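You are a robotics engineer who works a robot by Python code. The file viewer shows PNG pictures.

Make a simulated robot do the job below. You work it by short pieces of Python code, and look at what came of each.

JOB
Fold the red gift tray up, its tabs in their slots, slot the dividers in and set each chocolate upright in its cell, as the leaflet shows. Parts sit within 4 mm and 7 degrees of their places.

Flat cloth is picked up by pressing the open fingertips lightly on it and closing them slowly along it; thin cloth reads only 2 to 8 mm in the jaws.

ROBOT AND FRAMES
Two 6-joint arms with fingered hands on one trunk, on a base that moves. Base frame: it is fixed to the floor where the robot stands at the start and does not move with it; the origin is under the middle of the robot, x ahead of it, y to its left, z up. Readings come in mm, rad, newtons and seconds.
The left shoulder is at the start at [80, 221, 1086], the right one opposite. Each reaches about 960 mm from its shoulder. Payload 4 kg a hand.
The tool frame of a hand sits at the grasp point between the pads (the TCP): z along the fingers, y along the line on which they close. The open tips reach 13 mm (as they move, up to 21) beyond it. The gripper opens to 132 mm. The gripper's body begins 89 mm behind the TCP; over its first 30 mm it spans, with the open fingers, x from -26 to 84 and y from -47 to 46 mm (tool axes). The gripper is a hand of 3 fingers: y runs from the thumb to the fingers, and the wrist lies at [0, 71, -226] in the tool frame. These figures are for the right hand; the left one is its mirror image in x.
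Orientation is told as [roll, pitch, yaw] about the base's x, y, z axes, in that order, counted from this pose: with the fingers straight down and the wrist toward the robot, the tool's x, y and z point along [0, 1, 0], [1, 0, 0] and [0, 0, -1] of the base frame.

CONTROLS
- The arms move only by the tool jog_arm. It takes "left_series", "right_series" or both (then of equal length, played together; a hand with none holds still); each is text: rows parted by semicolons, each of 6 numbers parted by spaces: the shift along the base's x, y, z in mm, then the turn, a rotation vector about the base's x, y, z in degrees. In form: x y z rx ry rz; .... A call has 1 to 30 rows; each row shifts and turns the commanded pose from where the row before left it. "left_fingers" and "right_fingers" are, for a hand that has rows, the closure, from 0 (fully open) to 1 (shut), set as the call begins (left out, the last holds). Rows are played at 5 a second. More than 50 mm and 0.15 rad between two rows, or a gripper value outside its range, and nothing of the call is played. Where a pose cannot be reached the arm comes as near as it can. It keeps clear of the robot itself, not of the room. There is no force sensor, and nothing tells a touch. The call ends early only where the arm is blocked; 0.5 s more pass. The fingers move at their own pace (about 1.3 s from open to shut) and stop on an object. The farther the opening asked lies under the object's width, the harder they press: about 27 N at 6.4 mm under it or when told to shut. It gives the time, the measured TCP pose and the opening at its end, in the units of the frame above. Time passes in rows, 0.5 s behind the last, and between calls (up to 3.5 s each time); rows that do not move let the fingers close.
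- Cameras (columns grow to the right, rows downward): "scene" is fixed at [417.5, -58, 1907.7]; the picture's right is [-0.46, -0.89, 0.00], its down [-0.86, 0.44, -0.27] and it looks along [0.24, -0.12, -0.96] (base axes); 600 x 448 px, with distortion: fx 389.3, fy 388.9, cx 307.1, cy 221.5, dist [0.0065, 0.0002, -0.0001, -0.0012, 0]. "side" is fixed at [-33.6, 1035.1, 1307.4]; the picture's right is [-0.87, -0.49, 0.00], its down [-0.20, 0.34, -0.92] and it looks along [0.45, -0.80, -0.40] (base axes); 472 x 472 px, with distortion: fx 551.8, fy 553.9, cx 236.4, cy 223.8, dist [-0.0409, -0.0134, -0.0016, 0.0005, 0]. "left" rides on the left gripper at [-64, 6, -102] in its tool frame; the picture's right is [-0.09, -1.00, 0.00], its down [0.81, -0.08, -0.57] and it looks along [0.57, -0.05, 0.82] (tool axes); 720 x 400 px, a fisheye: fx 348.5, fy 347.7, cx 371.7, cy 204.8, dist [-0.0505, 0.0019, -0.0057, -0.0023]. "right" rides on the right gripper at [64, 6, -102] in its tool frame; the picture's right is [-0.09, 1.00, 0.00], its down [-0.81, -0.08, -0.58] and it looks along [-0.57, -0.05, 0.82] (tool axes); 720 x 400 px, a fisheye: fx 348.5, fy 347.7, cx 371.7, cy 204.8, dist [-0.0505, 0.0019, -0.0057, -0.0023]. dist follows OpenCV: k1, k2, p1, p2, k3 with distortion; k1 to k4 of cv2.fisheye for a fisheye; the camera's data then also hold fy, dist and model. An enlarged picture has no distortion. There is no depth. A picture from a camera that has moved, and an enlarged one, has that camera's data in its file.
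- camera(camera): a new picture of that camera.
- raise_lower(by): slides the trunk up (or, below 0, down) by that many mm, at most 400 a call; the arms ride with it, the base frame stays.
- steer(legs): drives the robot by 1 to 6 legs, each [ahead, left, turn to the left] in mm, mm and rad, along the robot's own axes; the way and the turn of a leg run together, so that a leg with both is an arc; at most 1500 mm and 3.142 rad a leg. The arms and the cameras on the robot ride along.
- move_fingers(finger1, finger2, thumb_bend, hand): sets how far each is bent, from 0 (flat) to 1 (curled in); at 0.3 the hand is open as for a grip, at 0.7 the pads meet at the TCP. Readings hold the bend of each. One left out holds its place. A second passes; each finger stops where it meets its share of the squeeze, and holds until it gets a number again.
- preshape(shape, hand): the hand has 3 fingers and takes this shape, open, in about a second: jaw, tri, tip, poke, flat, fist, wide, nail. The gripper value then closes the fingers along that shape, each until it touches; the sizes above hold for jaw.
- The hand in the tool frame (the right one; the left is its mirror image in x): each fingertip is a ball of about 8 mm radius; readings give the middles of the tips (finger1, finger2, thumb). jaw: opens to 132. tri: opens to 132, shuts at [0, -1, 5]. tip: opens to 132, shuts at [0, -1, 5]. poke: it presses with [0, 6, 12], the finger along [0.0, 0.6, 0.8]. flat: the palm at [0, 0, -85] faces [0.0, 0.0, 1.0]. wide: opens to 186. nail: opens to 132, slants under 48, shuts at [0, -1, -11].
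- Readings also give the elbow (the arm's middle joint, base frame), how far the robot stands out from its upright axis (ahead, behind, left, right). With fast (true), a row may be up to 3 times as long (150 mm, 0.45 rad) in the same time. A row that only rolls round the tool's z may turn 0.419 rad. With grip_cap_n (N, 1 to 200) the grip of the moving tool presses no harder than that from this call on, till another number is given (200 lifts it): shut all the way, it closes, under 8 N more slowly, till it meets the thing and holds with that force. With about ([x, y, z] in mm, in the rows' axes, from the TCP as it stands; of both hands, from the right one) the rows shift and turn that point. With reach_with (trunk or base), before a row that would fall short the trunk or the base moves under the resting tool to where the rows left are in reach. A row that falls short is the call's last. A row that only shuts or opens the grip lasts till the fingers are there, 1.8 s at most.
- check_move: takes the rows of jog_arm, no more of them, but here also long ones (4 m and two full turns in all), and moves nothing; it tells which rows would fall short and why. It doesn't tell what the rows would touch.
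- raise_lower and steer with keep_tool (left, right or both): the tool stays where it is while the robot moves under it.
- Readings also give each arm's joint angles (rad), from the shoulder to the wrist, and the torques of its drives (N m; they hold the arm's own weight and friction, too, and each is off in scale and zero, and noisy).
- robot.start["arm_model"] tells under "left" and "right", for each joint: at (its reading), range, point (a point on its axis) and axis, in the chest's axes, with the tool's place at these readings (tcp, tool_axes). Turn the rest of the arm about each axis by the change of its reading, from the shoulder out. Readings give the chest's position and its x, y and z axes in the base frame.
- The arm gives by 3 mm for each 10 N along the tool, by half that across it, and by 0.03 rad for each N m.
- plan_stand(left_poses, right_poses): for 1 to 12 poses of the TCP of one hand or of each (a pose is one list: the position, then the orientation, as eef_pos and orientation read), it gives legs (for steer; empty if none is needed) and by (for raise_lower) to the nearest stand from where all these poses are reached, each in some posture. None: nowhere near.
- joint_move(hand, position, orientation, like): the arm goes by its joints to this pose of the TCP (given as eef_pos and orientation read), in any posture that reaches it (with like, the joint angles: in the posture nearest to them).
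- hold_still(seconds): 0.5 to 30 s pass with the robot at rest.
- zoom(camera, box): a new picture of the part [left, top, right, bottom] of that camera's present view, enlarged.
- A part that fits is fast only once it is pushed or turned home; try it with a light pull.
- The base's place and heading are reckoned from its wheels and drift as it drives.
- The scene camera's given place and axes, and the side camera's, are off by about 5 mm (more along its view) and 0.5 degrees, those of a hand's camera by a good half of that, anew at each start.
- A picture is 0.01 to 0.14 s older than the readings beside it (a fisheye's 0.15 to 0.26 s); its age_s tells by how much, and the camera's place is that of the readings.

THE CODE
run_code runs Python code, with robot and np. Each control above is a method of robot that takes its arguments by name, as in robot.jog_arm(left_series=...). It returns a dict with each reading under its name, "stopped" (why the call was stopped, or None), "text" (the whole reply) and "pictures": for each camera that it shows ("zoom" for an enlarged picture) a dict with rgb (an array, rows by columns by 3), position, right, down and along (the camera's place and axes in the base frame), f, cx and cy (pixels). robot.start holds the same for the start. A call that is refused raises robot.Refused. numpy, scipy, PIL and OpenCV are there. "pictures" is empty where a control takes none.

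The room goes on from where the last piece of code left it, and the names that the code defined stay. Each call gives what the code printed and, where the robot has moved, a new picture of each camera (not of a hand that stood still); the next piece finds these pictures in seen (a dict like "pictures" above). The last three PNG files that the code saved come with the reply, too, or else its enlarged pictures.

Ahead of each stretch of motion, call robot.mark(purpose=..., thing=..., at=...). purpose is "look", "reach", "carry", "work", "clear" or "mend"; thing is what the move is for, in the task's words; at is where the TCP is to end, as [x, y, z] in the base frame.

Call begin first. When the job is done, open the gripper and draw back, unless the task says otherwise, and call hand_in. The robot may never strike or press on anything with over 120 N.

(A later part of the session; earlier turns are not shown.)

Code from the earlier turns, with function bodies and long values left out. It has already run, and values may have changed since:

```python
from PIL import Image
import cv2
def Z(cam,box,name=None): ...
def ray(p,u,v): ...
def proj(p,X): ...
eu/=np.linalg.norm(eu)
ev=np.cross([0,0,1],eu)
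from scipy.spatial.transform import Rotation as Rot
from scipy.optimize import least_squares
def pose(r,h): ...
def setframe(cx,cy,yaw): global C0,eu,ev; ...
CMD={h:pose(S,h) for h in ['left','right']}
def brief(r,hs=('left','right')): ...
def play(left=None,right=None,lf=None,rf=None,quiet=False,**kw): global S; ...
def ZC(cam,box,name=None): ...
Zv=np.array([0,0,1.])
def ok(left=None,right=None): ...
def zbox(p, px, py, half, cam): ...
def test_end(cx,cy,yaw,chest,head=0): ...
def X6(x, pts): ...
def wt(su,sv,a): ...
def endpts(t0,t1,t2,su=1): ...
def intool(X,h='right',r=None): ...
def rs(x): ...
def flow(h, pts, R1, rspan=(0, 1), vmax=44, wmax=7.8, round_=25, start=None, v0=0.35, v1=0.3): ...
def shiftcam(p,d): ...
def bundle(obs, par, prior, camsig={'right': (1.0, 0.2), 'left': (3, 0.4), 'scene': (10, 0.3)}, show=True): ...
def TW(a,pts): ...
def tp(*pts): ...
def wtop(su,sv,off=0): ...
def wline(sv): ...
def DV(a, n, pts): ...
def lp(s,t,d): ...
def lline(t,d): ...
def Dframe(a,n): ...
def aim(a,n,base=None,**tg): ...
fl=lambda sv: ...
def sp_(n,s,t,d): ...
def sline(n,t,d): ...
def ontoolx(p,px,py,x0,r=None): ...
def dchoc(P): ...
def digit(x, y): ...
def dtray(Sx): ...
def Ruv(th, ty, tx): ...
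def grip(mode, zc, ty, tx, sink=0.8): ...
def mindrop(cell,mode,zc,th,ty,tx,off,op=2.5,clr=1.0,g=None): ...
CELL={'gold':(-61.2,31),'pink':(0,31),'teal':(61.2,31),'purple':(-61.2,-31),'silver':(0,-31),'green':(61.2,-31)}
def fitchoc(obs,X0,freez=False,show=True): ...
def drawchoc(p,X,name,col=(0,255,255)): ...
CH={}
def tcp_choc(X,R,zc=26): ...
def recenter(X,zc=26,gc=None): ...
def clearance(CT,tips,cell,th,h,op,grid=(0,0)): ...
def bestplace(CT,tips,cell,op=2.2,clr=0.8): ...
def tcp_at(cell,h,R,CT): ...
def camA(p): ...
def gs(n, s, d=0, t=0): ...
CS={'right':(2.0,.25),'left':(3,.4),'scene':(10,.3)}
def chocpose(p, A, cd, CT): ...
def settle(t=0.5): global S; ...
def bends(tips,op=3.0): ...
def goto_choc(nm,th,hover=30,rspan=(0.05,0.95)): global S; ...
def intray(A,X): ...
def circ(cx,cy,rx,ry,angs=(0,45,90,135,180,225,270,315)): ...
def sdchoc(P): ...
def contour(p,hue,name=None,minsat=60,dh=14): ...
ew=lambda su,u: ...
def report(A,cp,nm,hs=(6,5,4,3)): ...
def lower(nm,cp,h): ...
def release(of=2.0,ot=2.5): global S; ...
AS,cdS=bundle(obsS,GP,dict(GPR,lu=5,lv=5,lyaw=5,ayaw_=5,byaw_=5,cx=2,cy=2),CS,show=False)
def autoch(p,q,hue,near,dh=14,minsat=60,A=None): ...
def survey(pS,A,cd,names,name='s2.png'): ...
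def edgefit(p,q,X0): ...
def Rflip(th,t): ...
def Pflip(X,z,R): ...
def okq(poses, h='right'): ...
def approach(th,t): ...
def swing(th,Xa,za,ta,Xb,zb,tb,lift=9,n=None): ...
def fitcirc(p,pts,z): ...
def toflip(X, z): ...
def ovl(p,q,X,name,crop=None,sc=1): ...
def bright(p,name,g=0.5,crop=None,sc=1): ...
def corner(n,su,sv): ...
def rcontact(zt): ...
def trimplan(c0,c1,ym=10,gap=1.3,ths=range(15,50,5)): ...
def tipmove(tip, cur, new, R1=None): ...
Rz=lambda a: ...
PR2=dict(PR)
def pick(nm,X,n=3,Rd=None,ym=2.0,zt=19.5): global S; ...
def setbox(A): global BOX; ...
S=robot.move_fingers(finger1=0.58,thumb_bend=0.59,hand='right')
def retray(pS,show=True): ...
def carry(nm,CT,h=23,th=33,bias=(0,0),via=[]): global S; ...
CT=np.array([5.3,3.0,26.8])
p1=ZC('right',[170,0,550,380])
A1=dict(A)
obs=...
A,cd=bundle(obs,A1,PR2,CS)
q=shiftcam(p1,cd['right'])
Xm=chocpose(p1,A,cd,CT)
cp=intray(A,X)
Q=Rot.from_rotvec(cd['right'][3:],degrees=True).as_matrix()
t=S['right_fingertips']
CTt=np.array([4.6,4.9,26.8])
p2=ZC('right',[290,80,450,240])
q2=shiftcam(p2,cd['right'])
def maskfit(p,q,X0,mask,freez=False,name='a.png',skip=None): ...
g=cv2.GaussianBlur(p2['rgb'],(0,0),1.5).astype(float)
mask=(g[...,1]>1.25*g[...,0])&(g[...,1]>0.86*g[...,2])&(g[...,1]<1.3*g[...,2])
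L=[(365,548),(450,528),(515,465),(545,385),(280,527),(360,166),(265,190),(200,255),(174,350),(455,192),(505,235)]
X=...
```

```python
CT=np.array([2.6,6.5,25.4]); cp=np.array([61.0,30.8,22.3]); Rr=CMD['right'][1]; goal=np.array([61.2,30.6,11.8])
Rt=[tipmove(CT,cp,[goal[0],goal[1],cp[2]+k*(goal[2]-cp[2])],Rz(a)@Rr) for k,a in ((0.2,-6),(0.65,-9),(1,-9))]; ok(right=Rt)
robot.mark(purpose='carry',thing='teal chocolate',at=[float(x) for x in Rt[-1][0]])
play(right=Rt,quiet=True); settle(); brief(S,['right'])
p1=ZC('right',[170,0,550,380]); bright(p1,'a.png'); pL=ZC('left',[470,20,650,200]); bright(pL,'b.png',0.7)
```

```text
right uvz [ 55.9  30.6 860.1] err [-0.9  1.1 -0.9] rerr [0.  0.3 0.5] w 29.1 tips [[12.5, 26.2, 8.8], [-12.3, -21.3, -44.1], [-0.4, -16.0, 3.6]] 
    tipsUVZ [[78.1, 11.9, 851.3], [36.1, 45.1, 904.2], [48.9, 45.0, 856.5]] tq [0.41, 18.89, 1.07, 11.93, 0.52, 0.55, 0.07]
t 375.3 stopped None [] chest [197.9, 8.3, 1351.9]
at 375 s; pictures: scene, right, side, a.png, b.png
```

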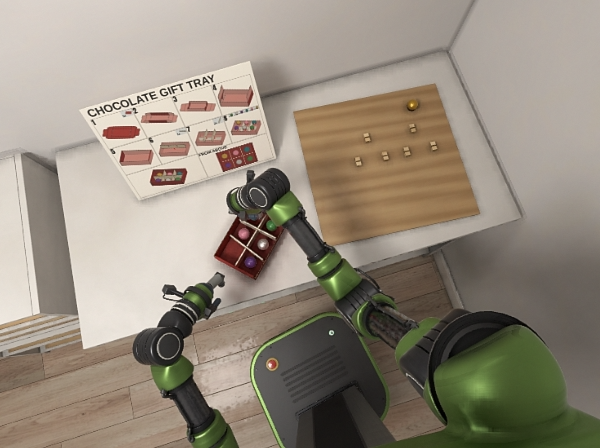

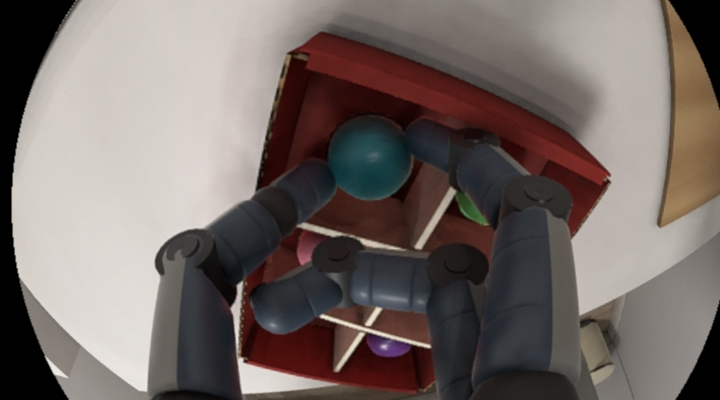

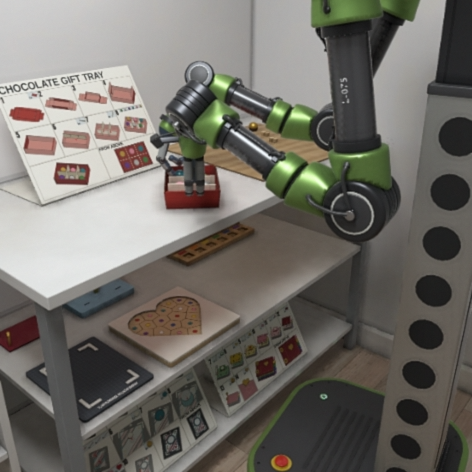

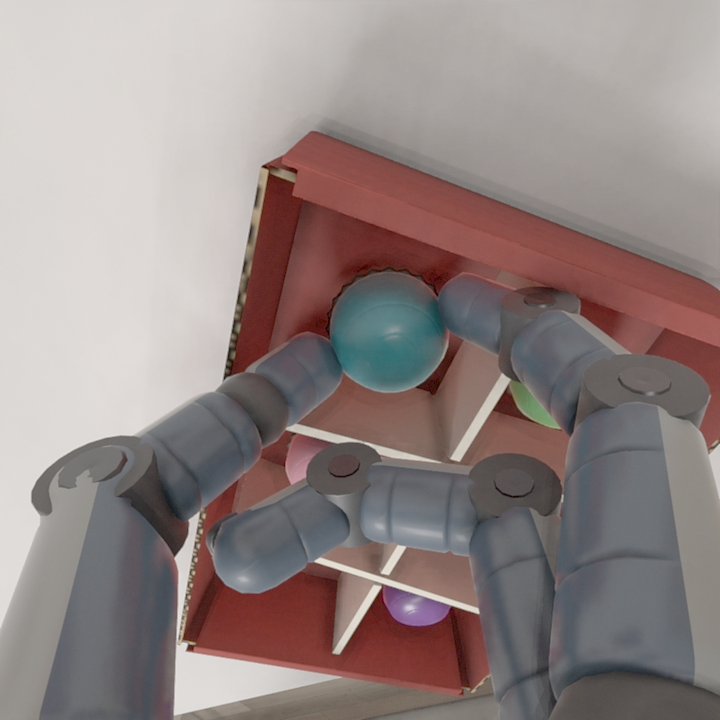

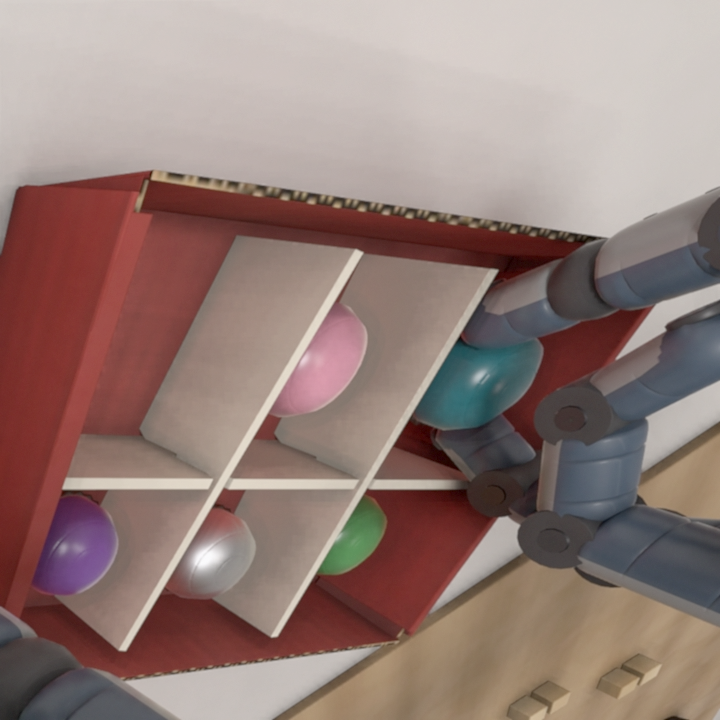

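```python
Pr,Rr=CMD['right']; d=1.0*eu+2.6*ev-1.5*Zv
play(right=[(Pr+d,Rr)],quiet=True); brief(S,['right'])
robot.mark(purpose='clear',thing='teal chocolate',at=[float(x) for x in CMD['right'][0]+40*Zv])
release(1.5,2.4); settle(); brief(S,['right'])
p1=ZC('right',[170,0,550,380]); bright(p1,'a.png'); pL=ZC('left',[470,20,650,200]); bright(pL,'b.png',0.7)
```

```text
right uvz [ 57.9  34.7 857.8] err [ 0.1  2.5 -1.7] rerr [0.3 0.3 0.6] w 29.0 tips [[12.5, 26.2, 8.8], [-12.3, -21.3, -44.1], [-0.4, -16.0, 3.6]] 
    tipsUVZ [[80.1, 16.1, 848.9], [38.2, 49.1, 902.0], [50.9, 49.1, 854.2]] tq [0.38, 19.53, 1.08, 11.32, 0.6, 0.74, -0.03]
t 375.9 stopped None [] chest [197.9, 8.3, 1351.9]
{'finger1': 0.588, 'thumb_bend': 0.645}
[[11.7, 28.9, 6.3], [-12.3, -21.3, -44.1], [-0.3, -18.6, 4.0]] [0.57, 1.0, 0.65]
right uvz [ 58.   34.8 857.8] err [ 0.2  2.6 -1.7] rerr [0.1 0.2 0.6] w 33.3 tips [[12.1, 27.8, 6.1], [-12.3, -21.3, -44.1], [-0.4, -18.7, 3.9]] 
    tipsUVZ [[80.6, 14.6, 851.7], [38.1, 49.1, 901.9], [49.8, 51.6, 853.9]] tq [0.36, 19.08, 1.4, 11.89, 0.54, 0.54, 0.1]
t 377.7 stopped None [] chest [197.9, 8.3, 1351.9]
at 378 s; pictures: scene, right, side, a.png, b.png
```

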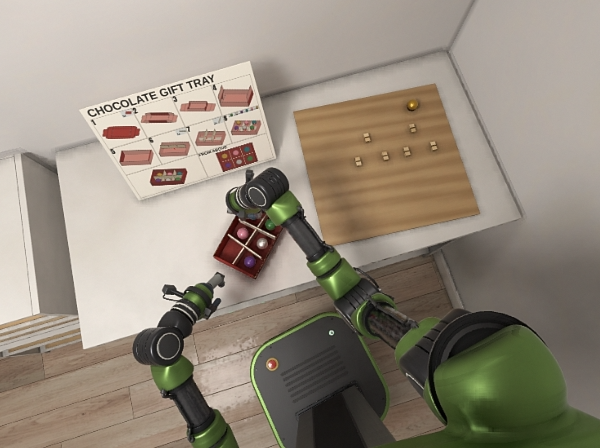

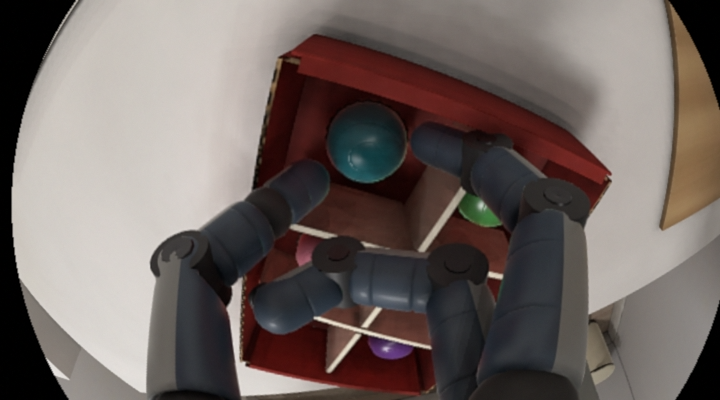

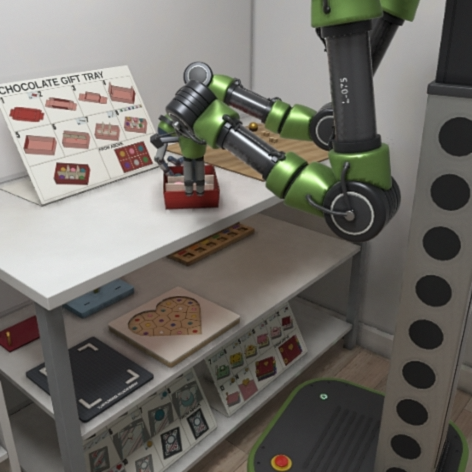

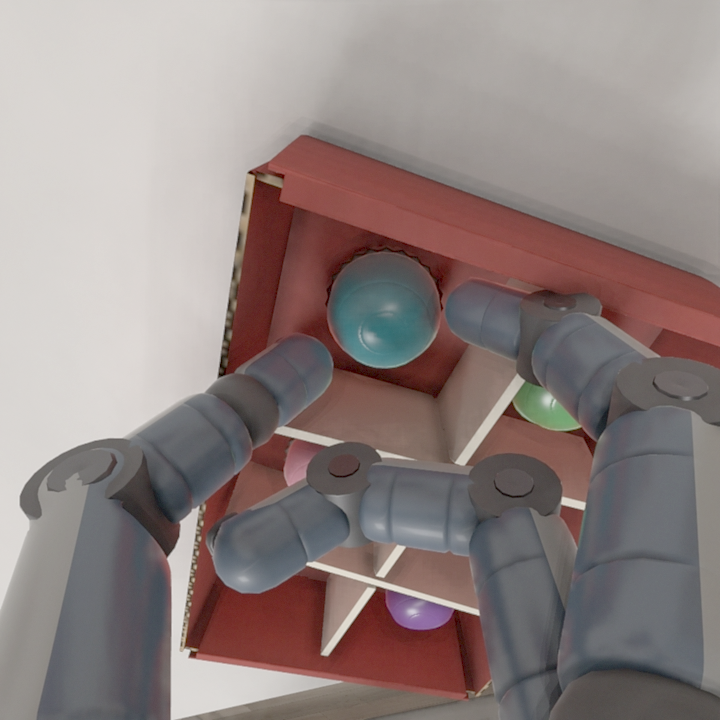

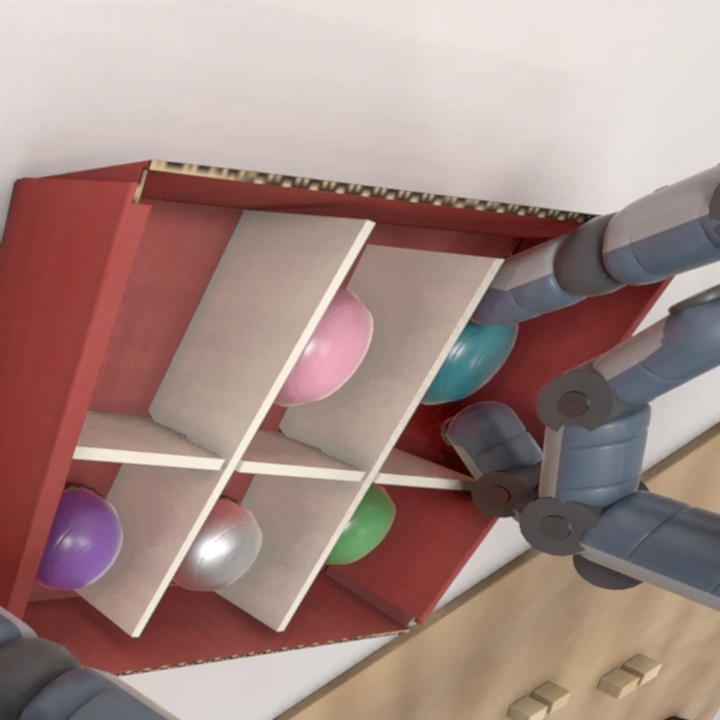

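```python
A1=dict(A); A1.update(cx=A['cx']+3,cy=A['cy']+1.5,lyaw=-3,byaw_=-6,ayaw_=3); PR3=dict(PR2); PR3.update(lyaw=4,yaw=1.5,cx=4,cy=4,ayaw_=6)
obs=[('right',p1,[(gs('a',[10,50],0,0),277,430),(gs('a',[10,50],0,0),583,505),(gs('b',[10,50],0,0),310,564),(gs('b',[10,50],0,0),478,611),(lp(31.9,0,0),461,462),(lp(-1,0,0),325,653),(lline(0,0),520,378),(corner('a',1,1),436,398),(wtop(1,1),250,174),(wtop(-1,1),183,648),(fl(1),268,340),(fl(1),294,210),(wtop(-1,-1),474,694)]),
     ('left',pL,[(gs('b',1),370,222),(gs('b',-1),135,636),(gs('a',1),499,260),(gs('a',-1),281,630),(lp(-31.9,0,0),222,464),(lp(28.7,0,0),362,476),(lline(0,0),75,452),(lline(0,0),470,486),(wtop(-1,1),151,165),(wtop(1,-1),405,629)])]
A,cd=bundle(obs,A1,PR3,CS)
q=shiftcam(p1,cd['right'])
X=fitchoc([(q,[(325,300),(385,247),(345,260),(424,259),(384,368),(442,305),(343,349),(425,350)])],TW(A,[[61,31,0]])[0]); cp=intray(A,X); print(cp.round(1))
qL=shiftcam(pL,cd['left']); X=fitchoc([(qL,[(518,335),(500,368),(470,394),(435,405)])],TW(A,[[61,31,0]])[0]); print(intray(A,X).round(1))
t=S['right_fingertips']; th0=chocpose(p1,A,cd,np.array(t[2])+[1,-1.5,0]); f0=chocpose(p1,A,cd,np.array(t[0])+[1,-1.5,0]); print(th0.round(1),f0.round(1))
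```

```text
{'cx': '699.3±1.6', 'cy': '-24.5±1.6', 'yaw': '36.0±0.2', 'F': '84.9±0.6', 'N': '85.3±0.9', 'lu': '-1.0±0.4', 'lv': '-0.3±0.4', 'lh': '35.6±0.2', 'lyaw': '-5.4±0.2', 'lpitch': '0.0±0.0', 'llean': '-0.0±0.1', 'hl': '88.5±0.2', 'H': '36.0±0.2', 'hs': '57.8±0.2', 'ayaw_': '5.7±0.5', 'byaw_': '-2.1±0.6'}
right [ 0.1 -0.7 -0.   0.2  0.2 -0. ] res mm [-0.1 -0.5 -0.6 -0.4 -2.   1.9 -0.8  0.   0.4  1.5 -0.4  0.3  0.1 -0.3  0.6  0.  -0.1  0.7  0.5]
left [ 0.1  1.4 -1.5 -0.5  0.5  0.1] res mm [-0.6  0.2 -0.7  0.3 -0.5  0.4 -1.4  0.3  1.6  0.   1.9 -0.1  0.2  0.6  0.  -0.2  0.8 -0.1]
choc [760.5 -58.6 822.7] res [ 0.5 -0.3  0.8  1.3  0.4  0.2  0.2  0.4]
[63.5 29.5  0. ]
choc [760.5 -60.1 822.7] res [ 0.6 -0.5 -0.1  0.3]
[64.8 28.6  0. ]
[50.7 49.4 31.5] [80.8 11.8 29.2]
at 378 s; pictures: none, as the robot has not moved
```

```python
Pr,Rr=CMD['right']; d=-3.0*eu+0.2*ev
robot.mark(purpose='work',thing='teal chocolate',at=[float(x) for x in Pr+d])
S=robot.move_fingers(finger1=0.618,thumb_bend=0.655,hand='right'); print(S['right_fingertips'])
play(right=[(Pr+0.5*d,Rr),(Pr+d,Rr)],quiet=True); settle(); brief(S,['right'])
p1=ZC('right',[170,0,550,380]); bright(p1,'a.png'); pL=ZC('left',[470,20,650,200]); bright(pL,'b.png',0.7)
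```

```text
[[12.2, 22.4, 4.4], [-12.3, -21.3, -44.1], [0.3, -17.6, 4.3]]
right uvz [ 54.3  34.1 856.5] err [-0.5  1.7 -3. ] rerr [0.1 0.2 0.6] w 26.8 tips [[12.2, 22.4, 4.4], [-12.3, -21.3, -44.1], [0.3, -17.6, 4.3]] 
    tipsUVZ [[74.7, 18.8, 852.1], [34.4, 48.4, 900.6], [47.2, 50.2, 852.2]] tq [0.65, 18.46, 0.92, 11.43, 0.54, 0.61, 0.05]
t 380.0 stopped None [] chest [197.9, 8.3, 1351.8]
at 380 s; pictures: scene, right, side, a.png, b.png
```

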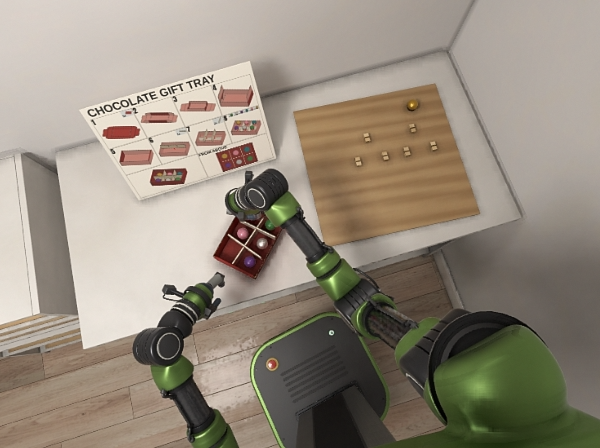

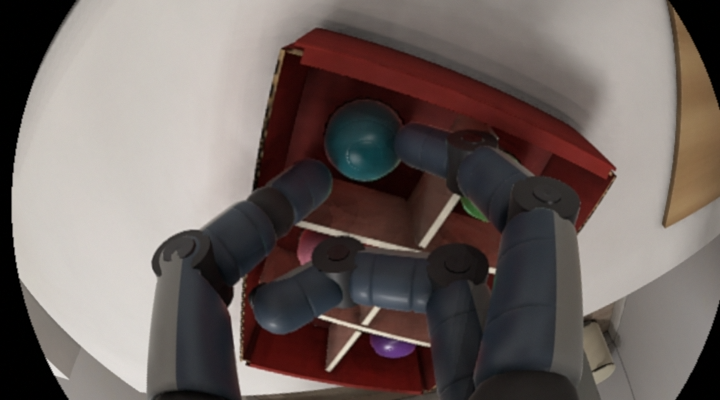

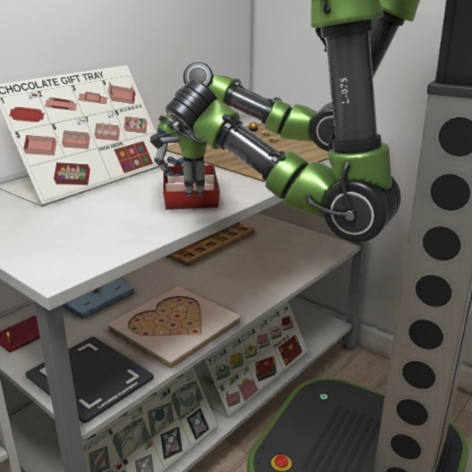

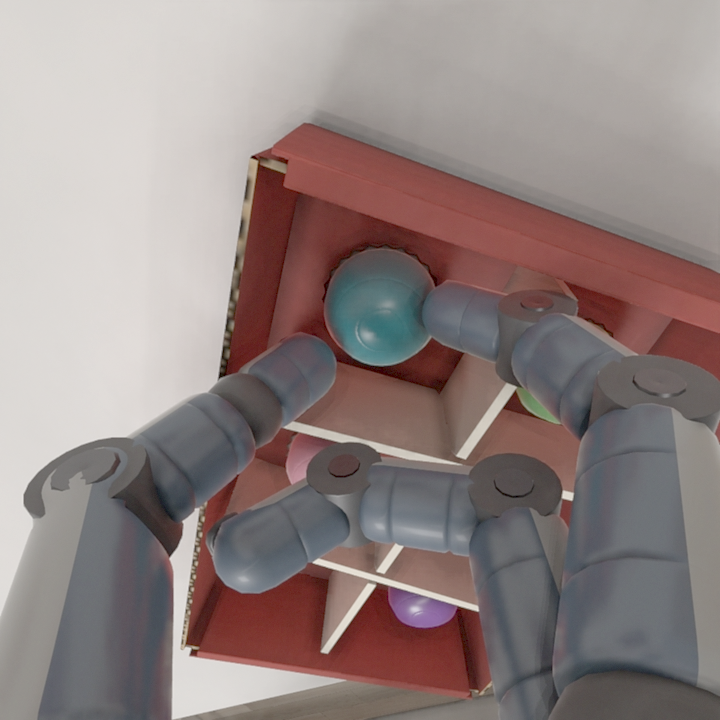

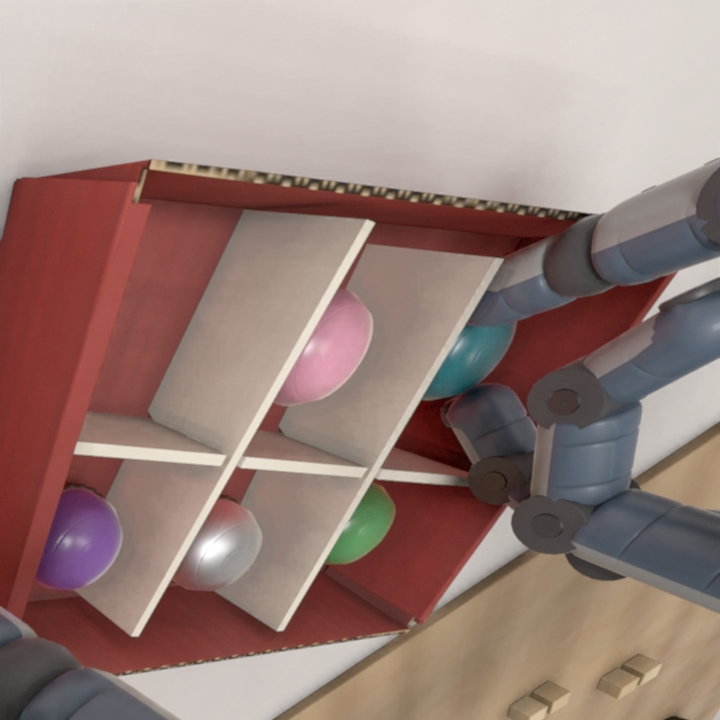

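```python
p1=goto_choc('gold',-2)
pS=Z('scene',[205,190,300,285]); AN=retray(pS); survey(pS,AN,cdS,['purple','green','pink','silver','teal'],'s3.png')
```

```text
right uvz [ 591.2 -224.9  882.9] err [ 0.7  0.8 -3.6] rerr [ 0.5 -0.2  0.6] w 42.8 tips [[12.2, 28.5, 6.5], [-12.3, -21.3, -44.1], [-0.5, -27.0, 3.4]] 
    tipsUVZ [[584.1, -255.1, 876.2], [594.2, -200.8, 927.2], [606.9, -202.9, 879.6]] tq [0.42, 33.01, 1.3, 12.14, 0.41, 0.46, 0.13]
t 386.0 stopped None [] chest [199.1, 5.2, 1351.7]
(-94, -55, 42) 3.1 -1.2 0.95
(-94, 55, 42) 1.4 1.5 0.99
(94, -55, 42) -1.2 -3.1 0.98
(94, 55, 42) -2.5 -0.6 0.99
tray [698.72 -25.46  36.21] moved [ 0.43 -0.34  0.85] res px [-0.1  0.1  0.2 -0.  -0.1  0.  -0.  -0.1]
purple [-61.1 -26.5] off [-0.1  4.3] res 0.13 dr 0.4
green [ 59.6 -27.5] off [-1.4  3.3] res 0.11 dr 0.42
pink [ 1.4 30.4] off [ 1.4 -0.4] res 0.09 dr 0.34
silver [  0. -33.] off [ 0.  -2.2] res 0.11 dr 0.36
teal [62.2 32. ] off [1.2 1.2] res 0.12 dr 0.42
at 386 s; pictures: scene, right, side, r1.png, s3.png
```

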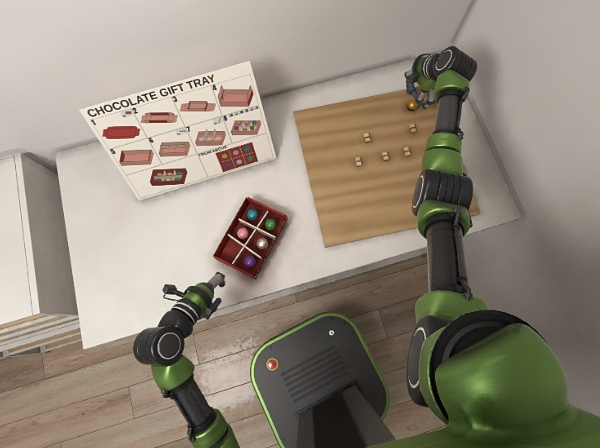

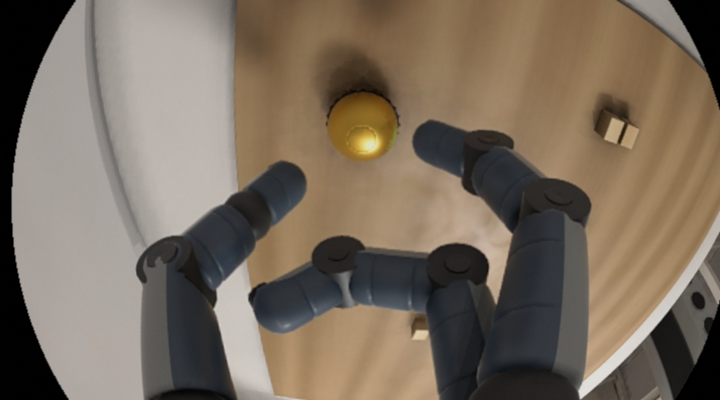

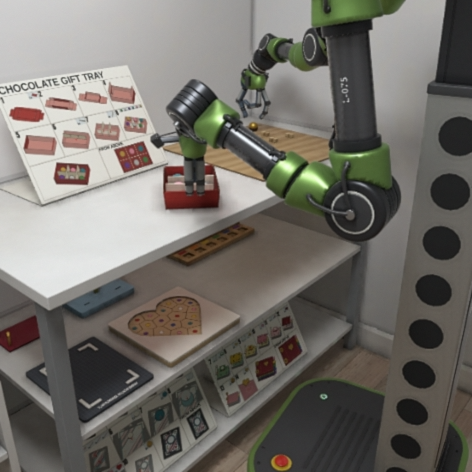

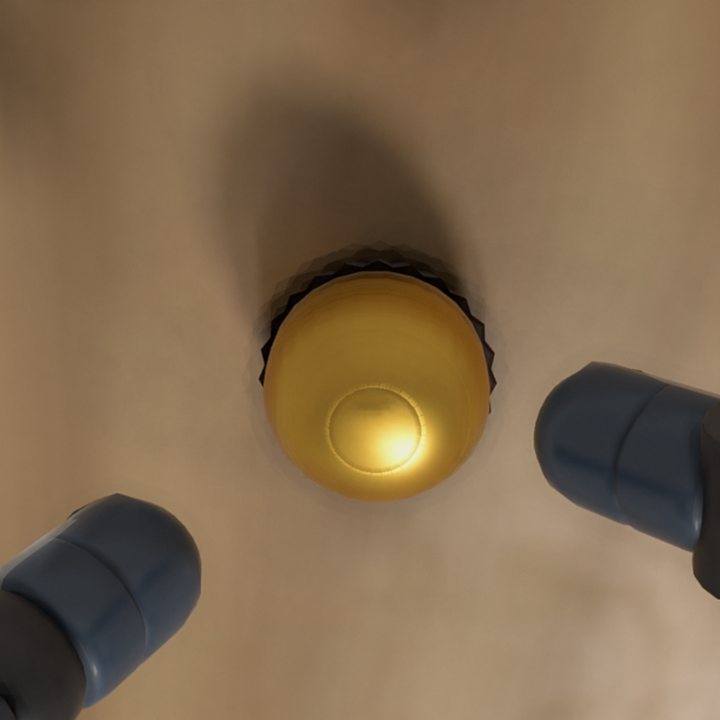

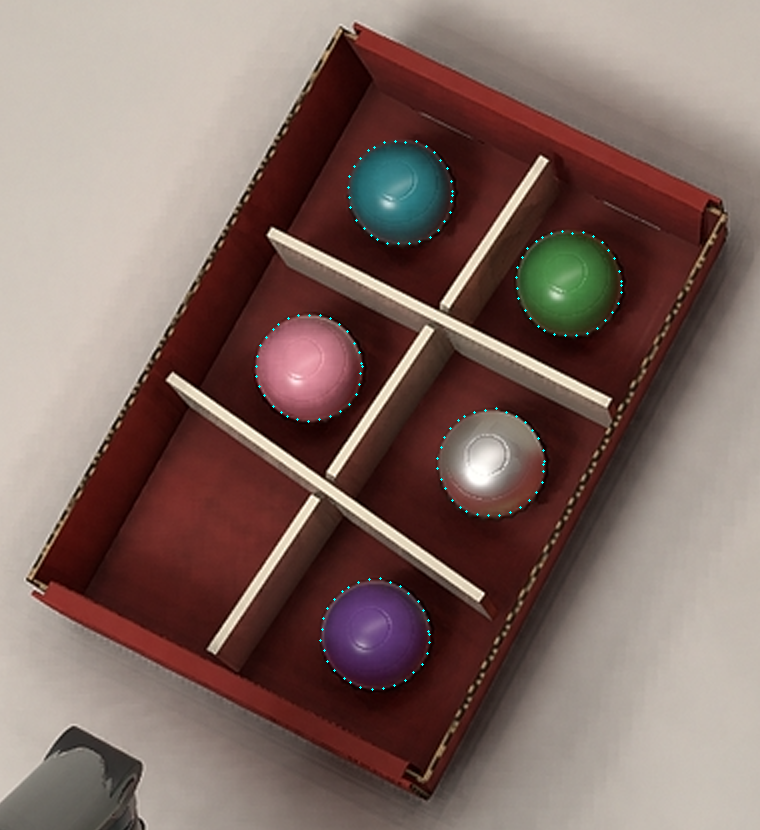

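```python
X=fitchoc([(p1,[(379,261),(309,281),(449,284),(261,370),(496,385),(378,501),(292,463),(465,464)])],CH['gold']); CH['gold']=X; print(intool(X).round(1))
P,R=pose(S,'right')
z0=pick('gold',X+R@np.array([0.5,0,0]),n=4,zt=20.0)
p1=ZC('right',[260,30,500,270],'a.png')
```

```text
choc [ 851.3 -642.3  826.4] res [0.  0.8 0.7 0.6 0.5 0.3 0.6 0.7]
[[ 3.7  1.  56.5]]
down [[12.2, 28.5, 6.5], [-12.3, -21.3, -44.1], [-0.5, -27.0, 3.4]] [[ 8.4  2.  26.6]]
closed [[12.3, 22.9, 8.1], [-12.3, -21.3, -44.1], [-0.1, -18.9, 3.5]] [0.6, 1.0, 0.64] base at z_tool 26.300000000000068 xy [[ 7.7  1.1 26.2]]
at 388 s; pictures: scene, right, side, a.png
```

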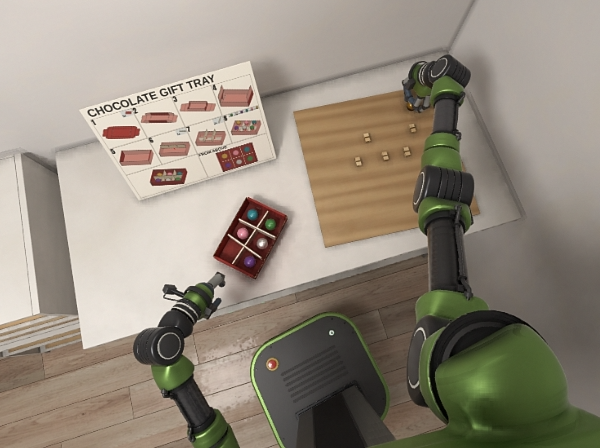

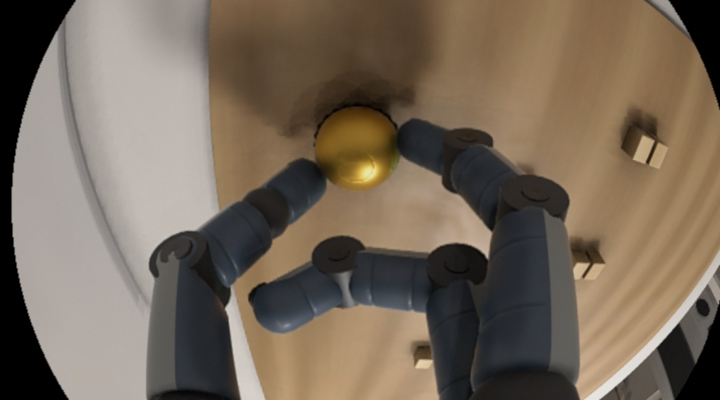

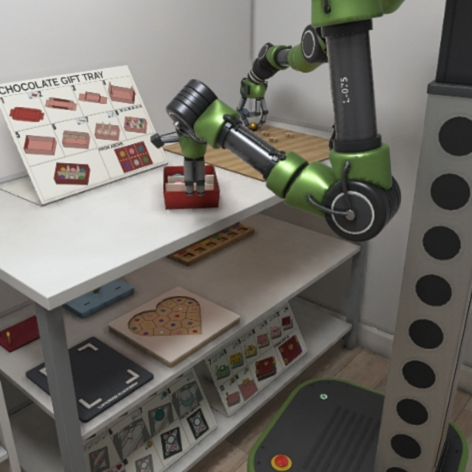

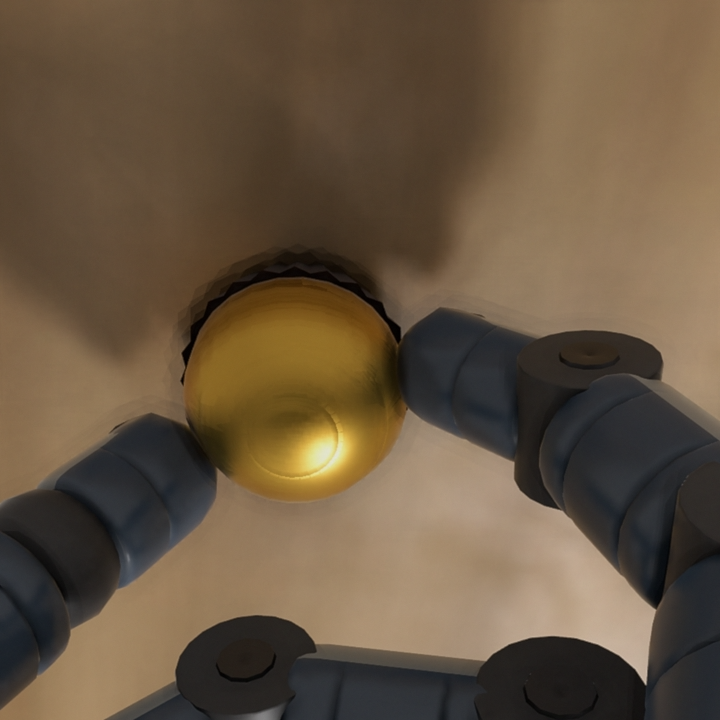

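```python
setframe(699.5,-24.3,36.1)
CT=np.array([8.7,1.4,25.5]); print(pL['position'].round(0))
carry('gold',CT,h=24,th=32,bias=np.array([0.5,-1.5]))
p1=ZC('right',[170,0,550,380]); bright(p1,'a.png'); pL=ZC('left',[470,20,650,200]); bright(pL,'b.png',0.7)
```

```text
[625. 177. 998.]
23
lifted [[12.3, 22.9, 8.1], [-12.3, -21.3, -44.1], [-0.2, -17.9, 4.4]] 42.8
right uvz [-70.9  28.6 871.1] err [-2.3  2.7 -1.1] rerr [0.3 0.3 0.5] w 28.2 tips [[12.3, 22.9, 8.1], [-12.3, -21.3, -44.1], [-0.2, -17.9, 4.4]] 
    tipsUVZ [[-48.3, 15.8, 862.9], [-92.4, 40.0, 915.3], [-80.7, 43.5, 866.8]] tq [0.55, 18.0, 1.25, 11.92, 0.38, 0.62, 0.09]
t 395.7 stopped None [] chest [197.1, 8.4, 1352.1]
at 396 s; pictures: scene, right, side, a.png, b.png
```

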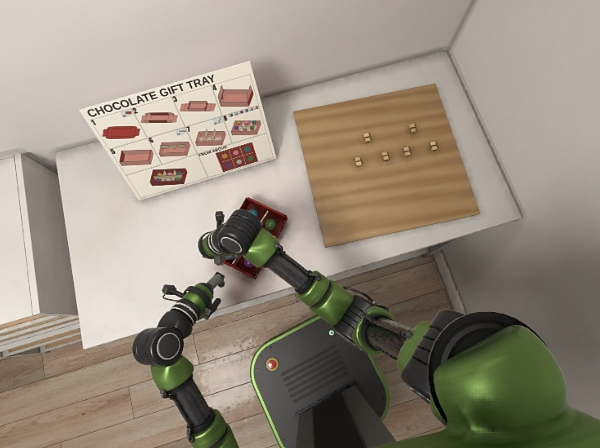

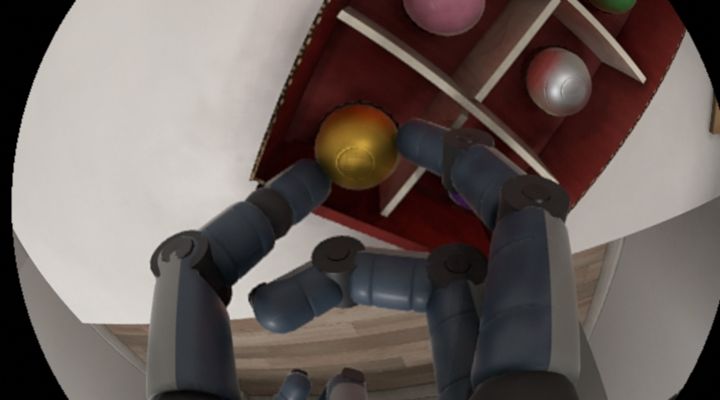

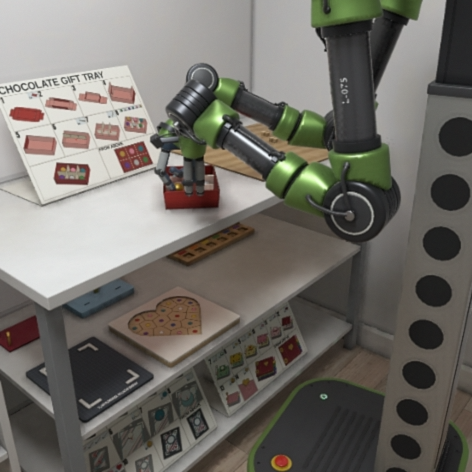

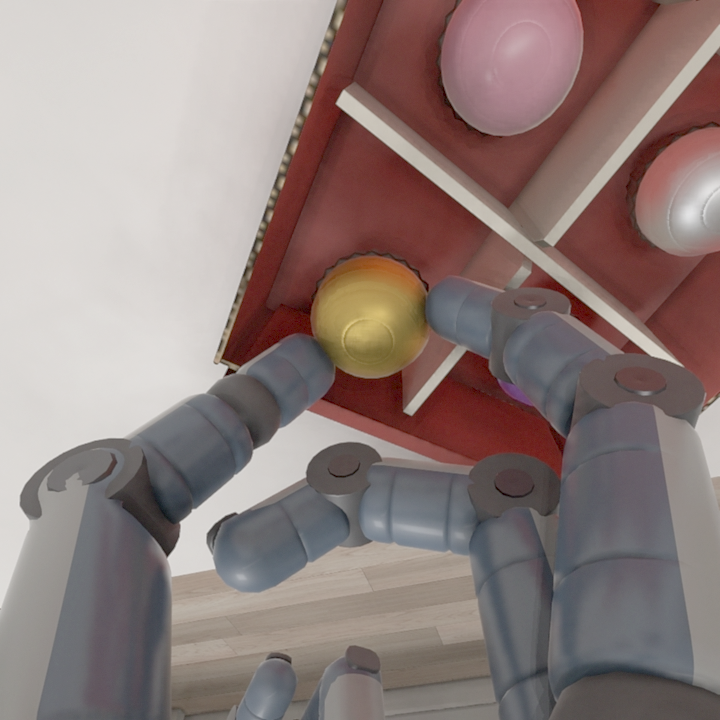

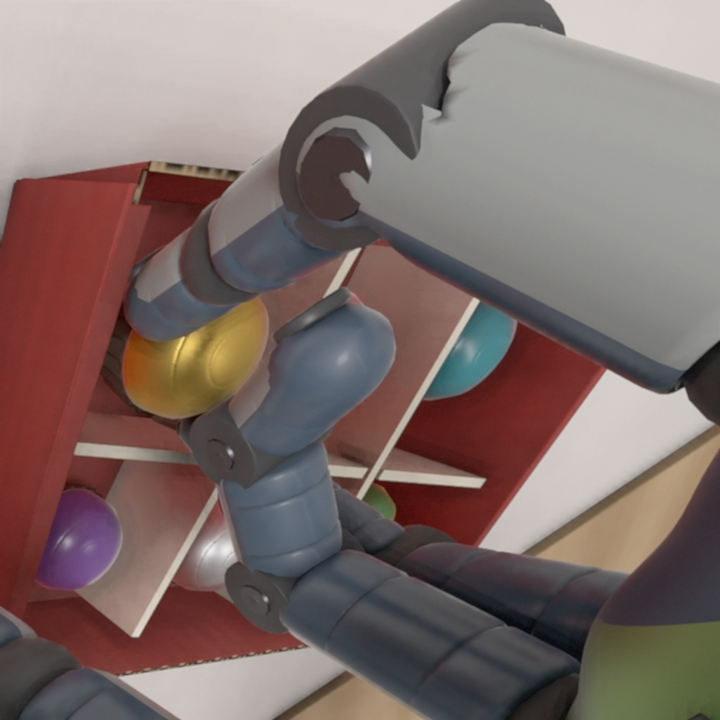

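```python
A1=dict(A)
obs=[('right',p1,[(gs('b',1),341,97),(gs('b',[10,50],0,0),660,350),(lp(-28.7,0,0),549,242),(lp(-31.9,0,0),528,265),(lp(-1,0,0),409,412),(lline(0,0),718,40),(wtop(-1,1),220,361),(wline(1),340,5),(fl(1),381,2),(fl(1),266,305),(tp([-90.9,60,0],[-90.9,0,0]),282,305)])]
A,cd=bundle(obs,A1,PR3,CS)
q=shiftcam(p1,cd['right']); Q=Rot.from_rotvec(cd['right'][3:],degrees=True).as_matrix()
Xm=chocpose(p1,A,cd,CT); print('by CT',Xm.round(1))
X=fitchoc([(q,[(310,315),(371,252),(332,263),(410,263),(370,378),(430,320),(327,360),(413,359)])],TW(A,[Xm])[0]); cp=intray(A,X); print(cp.round(1),'in tool',intool(p1['position']+Q.T@(X-q['position'])).round(1))
for nm,L in (('pink',[(437,70),(582,45),(505,136)]),('silver',[(627,195),(700,126),(690,256)])):
    print(nm,intray(A,fitchoc([(q,L)],TW(A,[[*CELL[nm],0]])[0],show=False)).round(1))
setbox(A); t=S['right_fingertips']; th0=chocpose(p1,A,cd,np.array(t[2])+[1,-1.5,0]); f0=chocpose(p1,A,cd,np.array(t[0])+[1,-1.5,0]); print(th0.round(1),f0.round(1))
CTt=np.array([8.3,1.7,25.5])
for h in range(6,22,2): print(h,[np.round(clearance(CTt,t,(-60.7,30.5),th,h,op),1).tolist() for th in (22,27,32) for op in (0,2.2)])
```

```text
{'cx': '701.7±1.9', 'cy': '-24.5±1.9', 'yaw': '36.6±0.4', 'F': '85.2±0.5', 'N': '85.3±1.5', 'lu': '-1.2±0.6', 'lv': '-0.7±0.5', 'lh': '35.7±0.2', 'lyaw': '-6.0±0.4', 'lpitch': '0.0±0.0', 'llean': '0.0±0.1', 'hl': '88.5±0.2', 'H': '36.0±0.2', 'hs': '57.8±0.2', 'ayaw_': '5.7±6.0', 'byaw_': '-2.4±0.5'}
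right [-0.6  0.  -0.1 -0.  -0.  -0. ] res mm [ 0.   0.  -0.  -1.3  1.9  1.9 -1.4 -0.  -0.1  0.1 -0.4  0.3 -0.1  0.  -0.1  0.5]
by CT [-64.5  30.4  22.7]
choc [689.7  47.4 845.4] res [-0.1 -0.7  0.4  0.9 -0.  -0.   0.3  0.1]
[-64.9  33.2  22.7] in tool [[ 9.8 -1.1 25.5]]
pink [-0.1 28.5  0. ]
silver [ -1.8 -35.2   0. ]
[-82.1  43.9  43.9] [-49.9  15.9  40. ]
6 [[-8.3, -1.2], [-8.3, -3.0], [-8.3, -0.6], [-8.3, -1.6], [-7.2, -2.6], [-7.8, -3.7]]
8 [[-8.3, -0.2], [-8.3, -1.8], [-7.4, -0.0], [-7.9, -0.9], [-6.0, -1.8], [-7.5, -2.9]]
10 [[-7.2, 1.0], [-8.0, -0.7], [-6.1, 0.7], [-7.7, -0.2], [-5.1, -1.1], [-6.2, -2.1]]
12 [[-6.0, 2.2], [-7.6, 0.5], [-5.2, 1.4], [-6.4, 0.4], [-4.0, -0.3], [-5.2, -1.3]]
14 [[-5.1, 3.3], [-6.2, 1.6], [-4.0, 2.1], [-5.4, 1.1], [-2.8, 0.5], [-4.2, -0.6]]
16 [[-3.8, 4.4], [-5.3, 2.8], [-2.8, 2.8], [-4.4, 1.8], [-1.8, 1.2], [-3.1, 0.2]]
18 [[-2.6, 5.0], [-4.3, 3.9], [-1.8, 3.5], [-3.2, 2.5], [-0.7, 2.0], [-2.0, 1.0]]
20 [[-1.5, 5.6], [-3.0, 4.9], [-0.6, 4.1], [-2.1, 3.2], [0.5, 2.8], [-1.0, 1.7]]
at 396 s; pictures: none, as the robot has not moved
```

```python
CT=np.array([8.8,0.4,25.5]); cp=np.array([-64.1,34.4,22.9]); Rr=CMD['right'][1]
Rt=[tipmove(CT,cp,g,Rz(a)@Rr) for g,a in (([-63.5,34.4,18.5],-1),([-61.5,30.5,17.5],-2),([-61.3,28.6,17],-2),([-61.6,30.0,14],-2),([-61.6,30.4,11.8],-2))]; ok(right=Rt)
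robot.mark(purpose='carry',thing='gold chocolate',at=[float(x) for x in Rt[-1][0]])
play(right=Rt,quiet=True); settle(); brief(S,['right'])
p1=ZC('right',[170,0,550,380]); bright(p1,'a.png'); pL=ZC('left',[470,20,650,200]); bright(pL,'b.png',0.7)
```

```text
right uvz [-67.8  24.6 859.8] err [-1.6  2.4 -1.3] rerr [0.1 0.4 0.4] w 27.8 tips [[12.3, 22.9, 8.1], [-12.3, -21.3, -44.1], [-0.2, -17.9, 4.4]] 
    tipsUVZ [[-45.7, 11.0, 851.6], [-89.0, 36.9, 904.0], [-77.1, 39.9, 855.4]] tq [0.58, 15.74, 1.12, 11.3, 0.51, 0.57, 0.14]
t 397.5 stopped None [] chest [197.0, 8.3, 1352.1]
at 398 s; pictures: scene, right, side, a.png, b.png
```

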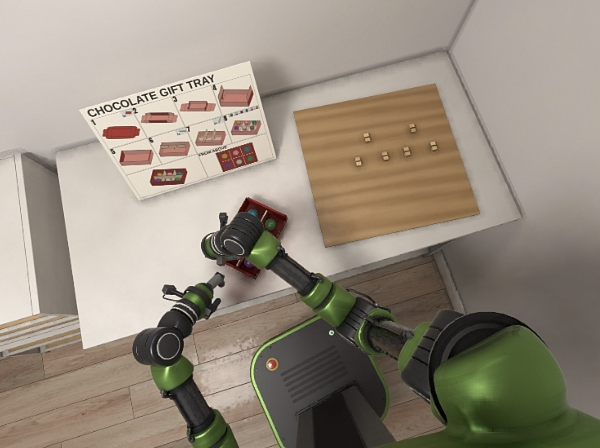

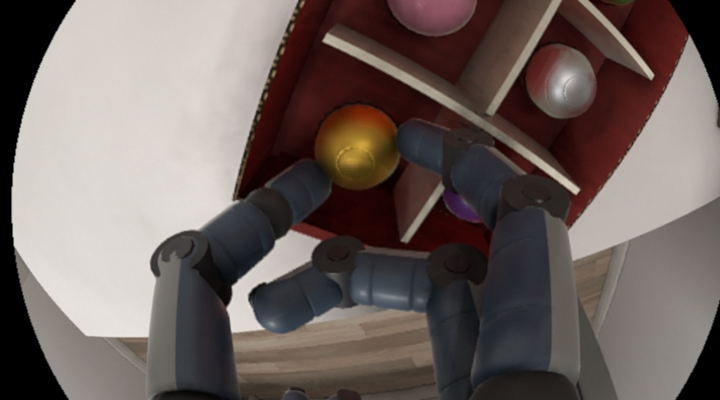

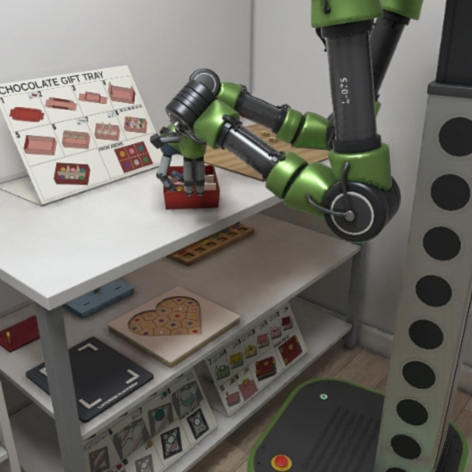

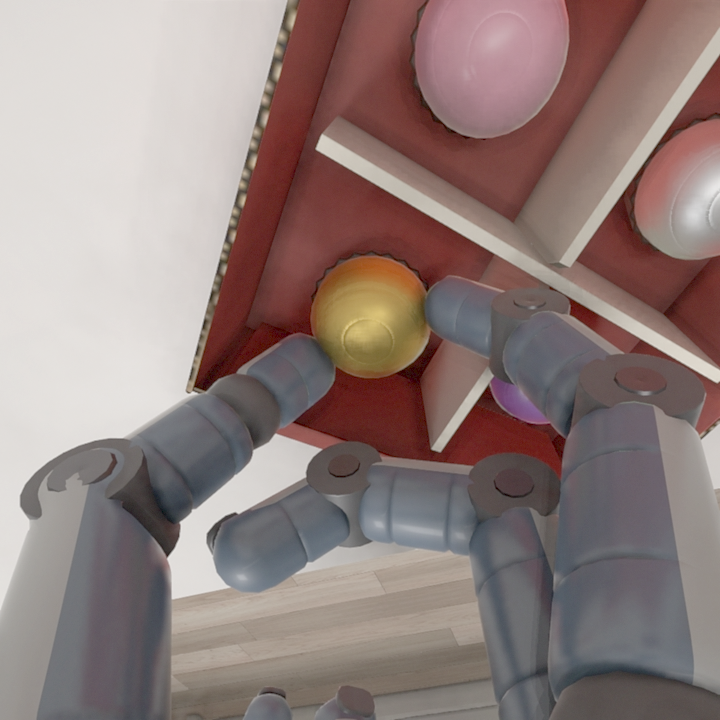

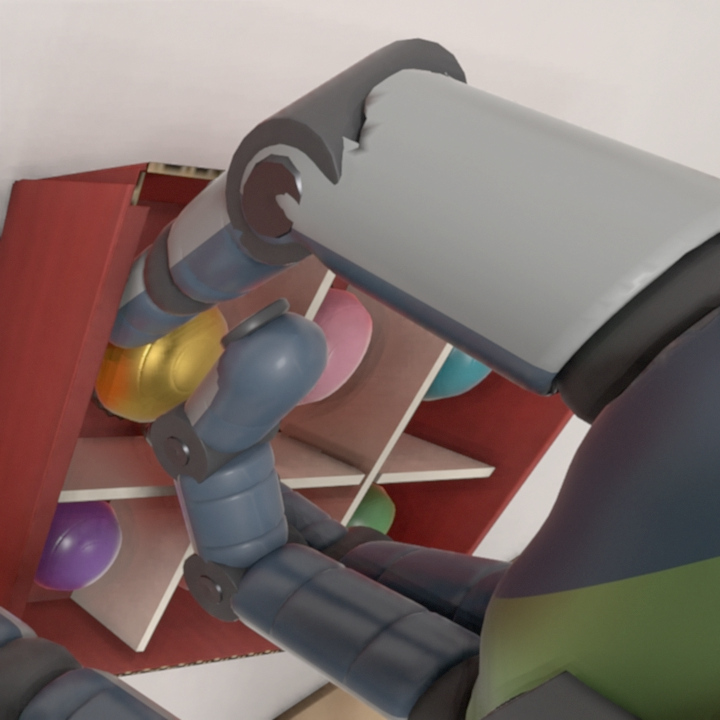

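```python
A1=dict(A); A1.update(lyaw=0,lv=-3,byaw_=-3)
obs=[('right',p1,[(gs('b',1),319,142),(gs('b',1,1,-1.5),339,116),(gs('b',[10,50],0,0),718,375),(lp(-28.7,0,0),565,263),(lp(-1,0,0),436,449),(lline(0,0),718,38),(wtop(-1,1),190,389),(wline(1),291,5),(fl(1),349,2),(fl(1),246,326),(tp([-90.9,60,0],[-90.9,0,0]),262,323),(tp([-90.9,60,0],[-90.9,0,0]),420,381)])]
A,cd=bundle(obs,A1,PR3,CS)
q=shiftcam(p1,cd['right']); Q=Rot.from_rotvec(cd['right'][3:],degrees=True).as_matrix()
Xm=chocpose(p1,A,cd,CT); print('by CT',Xm.round(1))
X=fitchoc([(q,[(310,315),(371,252),(332,263),(410,263),(370,378),(430,320),(327,360),(413,359)])],TW(A,[Xm])[0]); cp=intray(A,X); print(cp.round(1))
for nm,L in (('pink',[(410,70),(569,40),(483,139)]),('silver',[(625,200),(705,117),(695,260)])):
    print(nm,intray(A,fitchoc([(q,L)],TW(A,[[*CELL[nm],0]])[0],show=False)).round(1))
```

```text
{'cx': '700.7±1.9', 'cy': '-25.3±1.9', 'yaw': '36.3±0.3', 'F': '84.9±0.5', 'N': '85.3±1.5', 'lu': '-1.3±0.6', 'lv': '-3.3±0.5', 'lh': '35.7±0.2', 'lyaw': '-0.1±0.4', 'lpitch': '0.0±0.0', 'llean': '-0.0±0.1', 'hl': '88.5±0.2', 'H': '36.0±0.2', 'hs': '57.9±0.2', 'ayaw_': '5.7±6.0', 'byaw_': '-3.2±0.6'}
right [ 0.3  0.2 -1.6 -0.1 -0.1  0. ] res mm [ 0.4 -0.1  0.2 -0.3 -1.3 -1.4  1.5 -0.1  0.2  0.  -0.1  0.3  0.   0.1 -0.1  0.8 -0.3]
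by CT [-61.4  28.8   9.9]
choc [686.3  43.5 832.6] res [-0.  -0.6  0.5  1.  -0.   0.   0.3  0.1]
[-64.   29.2   9.9]
pink [-1.3 29.   0. ]
silver [ -2.9 -34.1   0. ]
at 398 s; pictures: none, as the robot has not moved
```

```python
robot.mark(purpose='clear',thing='gold chocolate',at=[float(x) for x in CMD['right'][0]+40*Zv])
release(1.5,2.6); settle(); brief(S,['right'])
p1=ZC('right',[170,0,550,380]); bright(p1,'a.png'); pL=ZC('left',[470,20,650,200]); bright(pL,'b.png',0.7)
```

```text
{'finger1': 0.607, 'thumb_bend': 0.632}
[[12.3, 23.7, 4.9], [-12.3, -21.3, -44.1], [0.2, -18.3, 3.6]] [0.6, 1.0, 0.64]
right uvz [-67.8  24.6 859.7] err [-1.6  2.4 -1.4] rerr [0.1 0.4 0.4] w 30.9 tips [[12.3, 23.7, 4.9], [-12.3, -21.3, -44.1], [-0.6, -19.2, 4.1]] 
    tipsUVZ [[-45.3, 10.4, 854.7], [-89.0, 36.9, 903.9], [-78.1, 40.8, 855.6]] tq [0.46, 16.88, 1.23, 11.63, 0.44, 0.61, 0.08]
t 399.4 stopped None [] chest [197.0, 8.4, 1352.1]
at 399 s; pictures: scene, side, a.png, b.png
```

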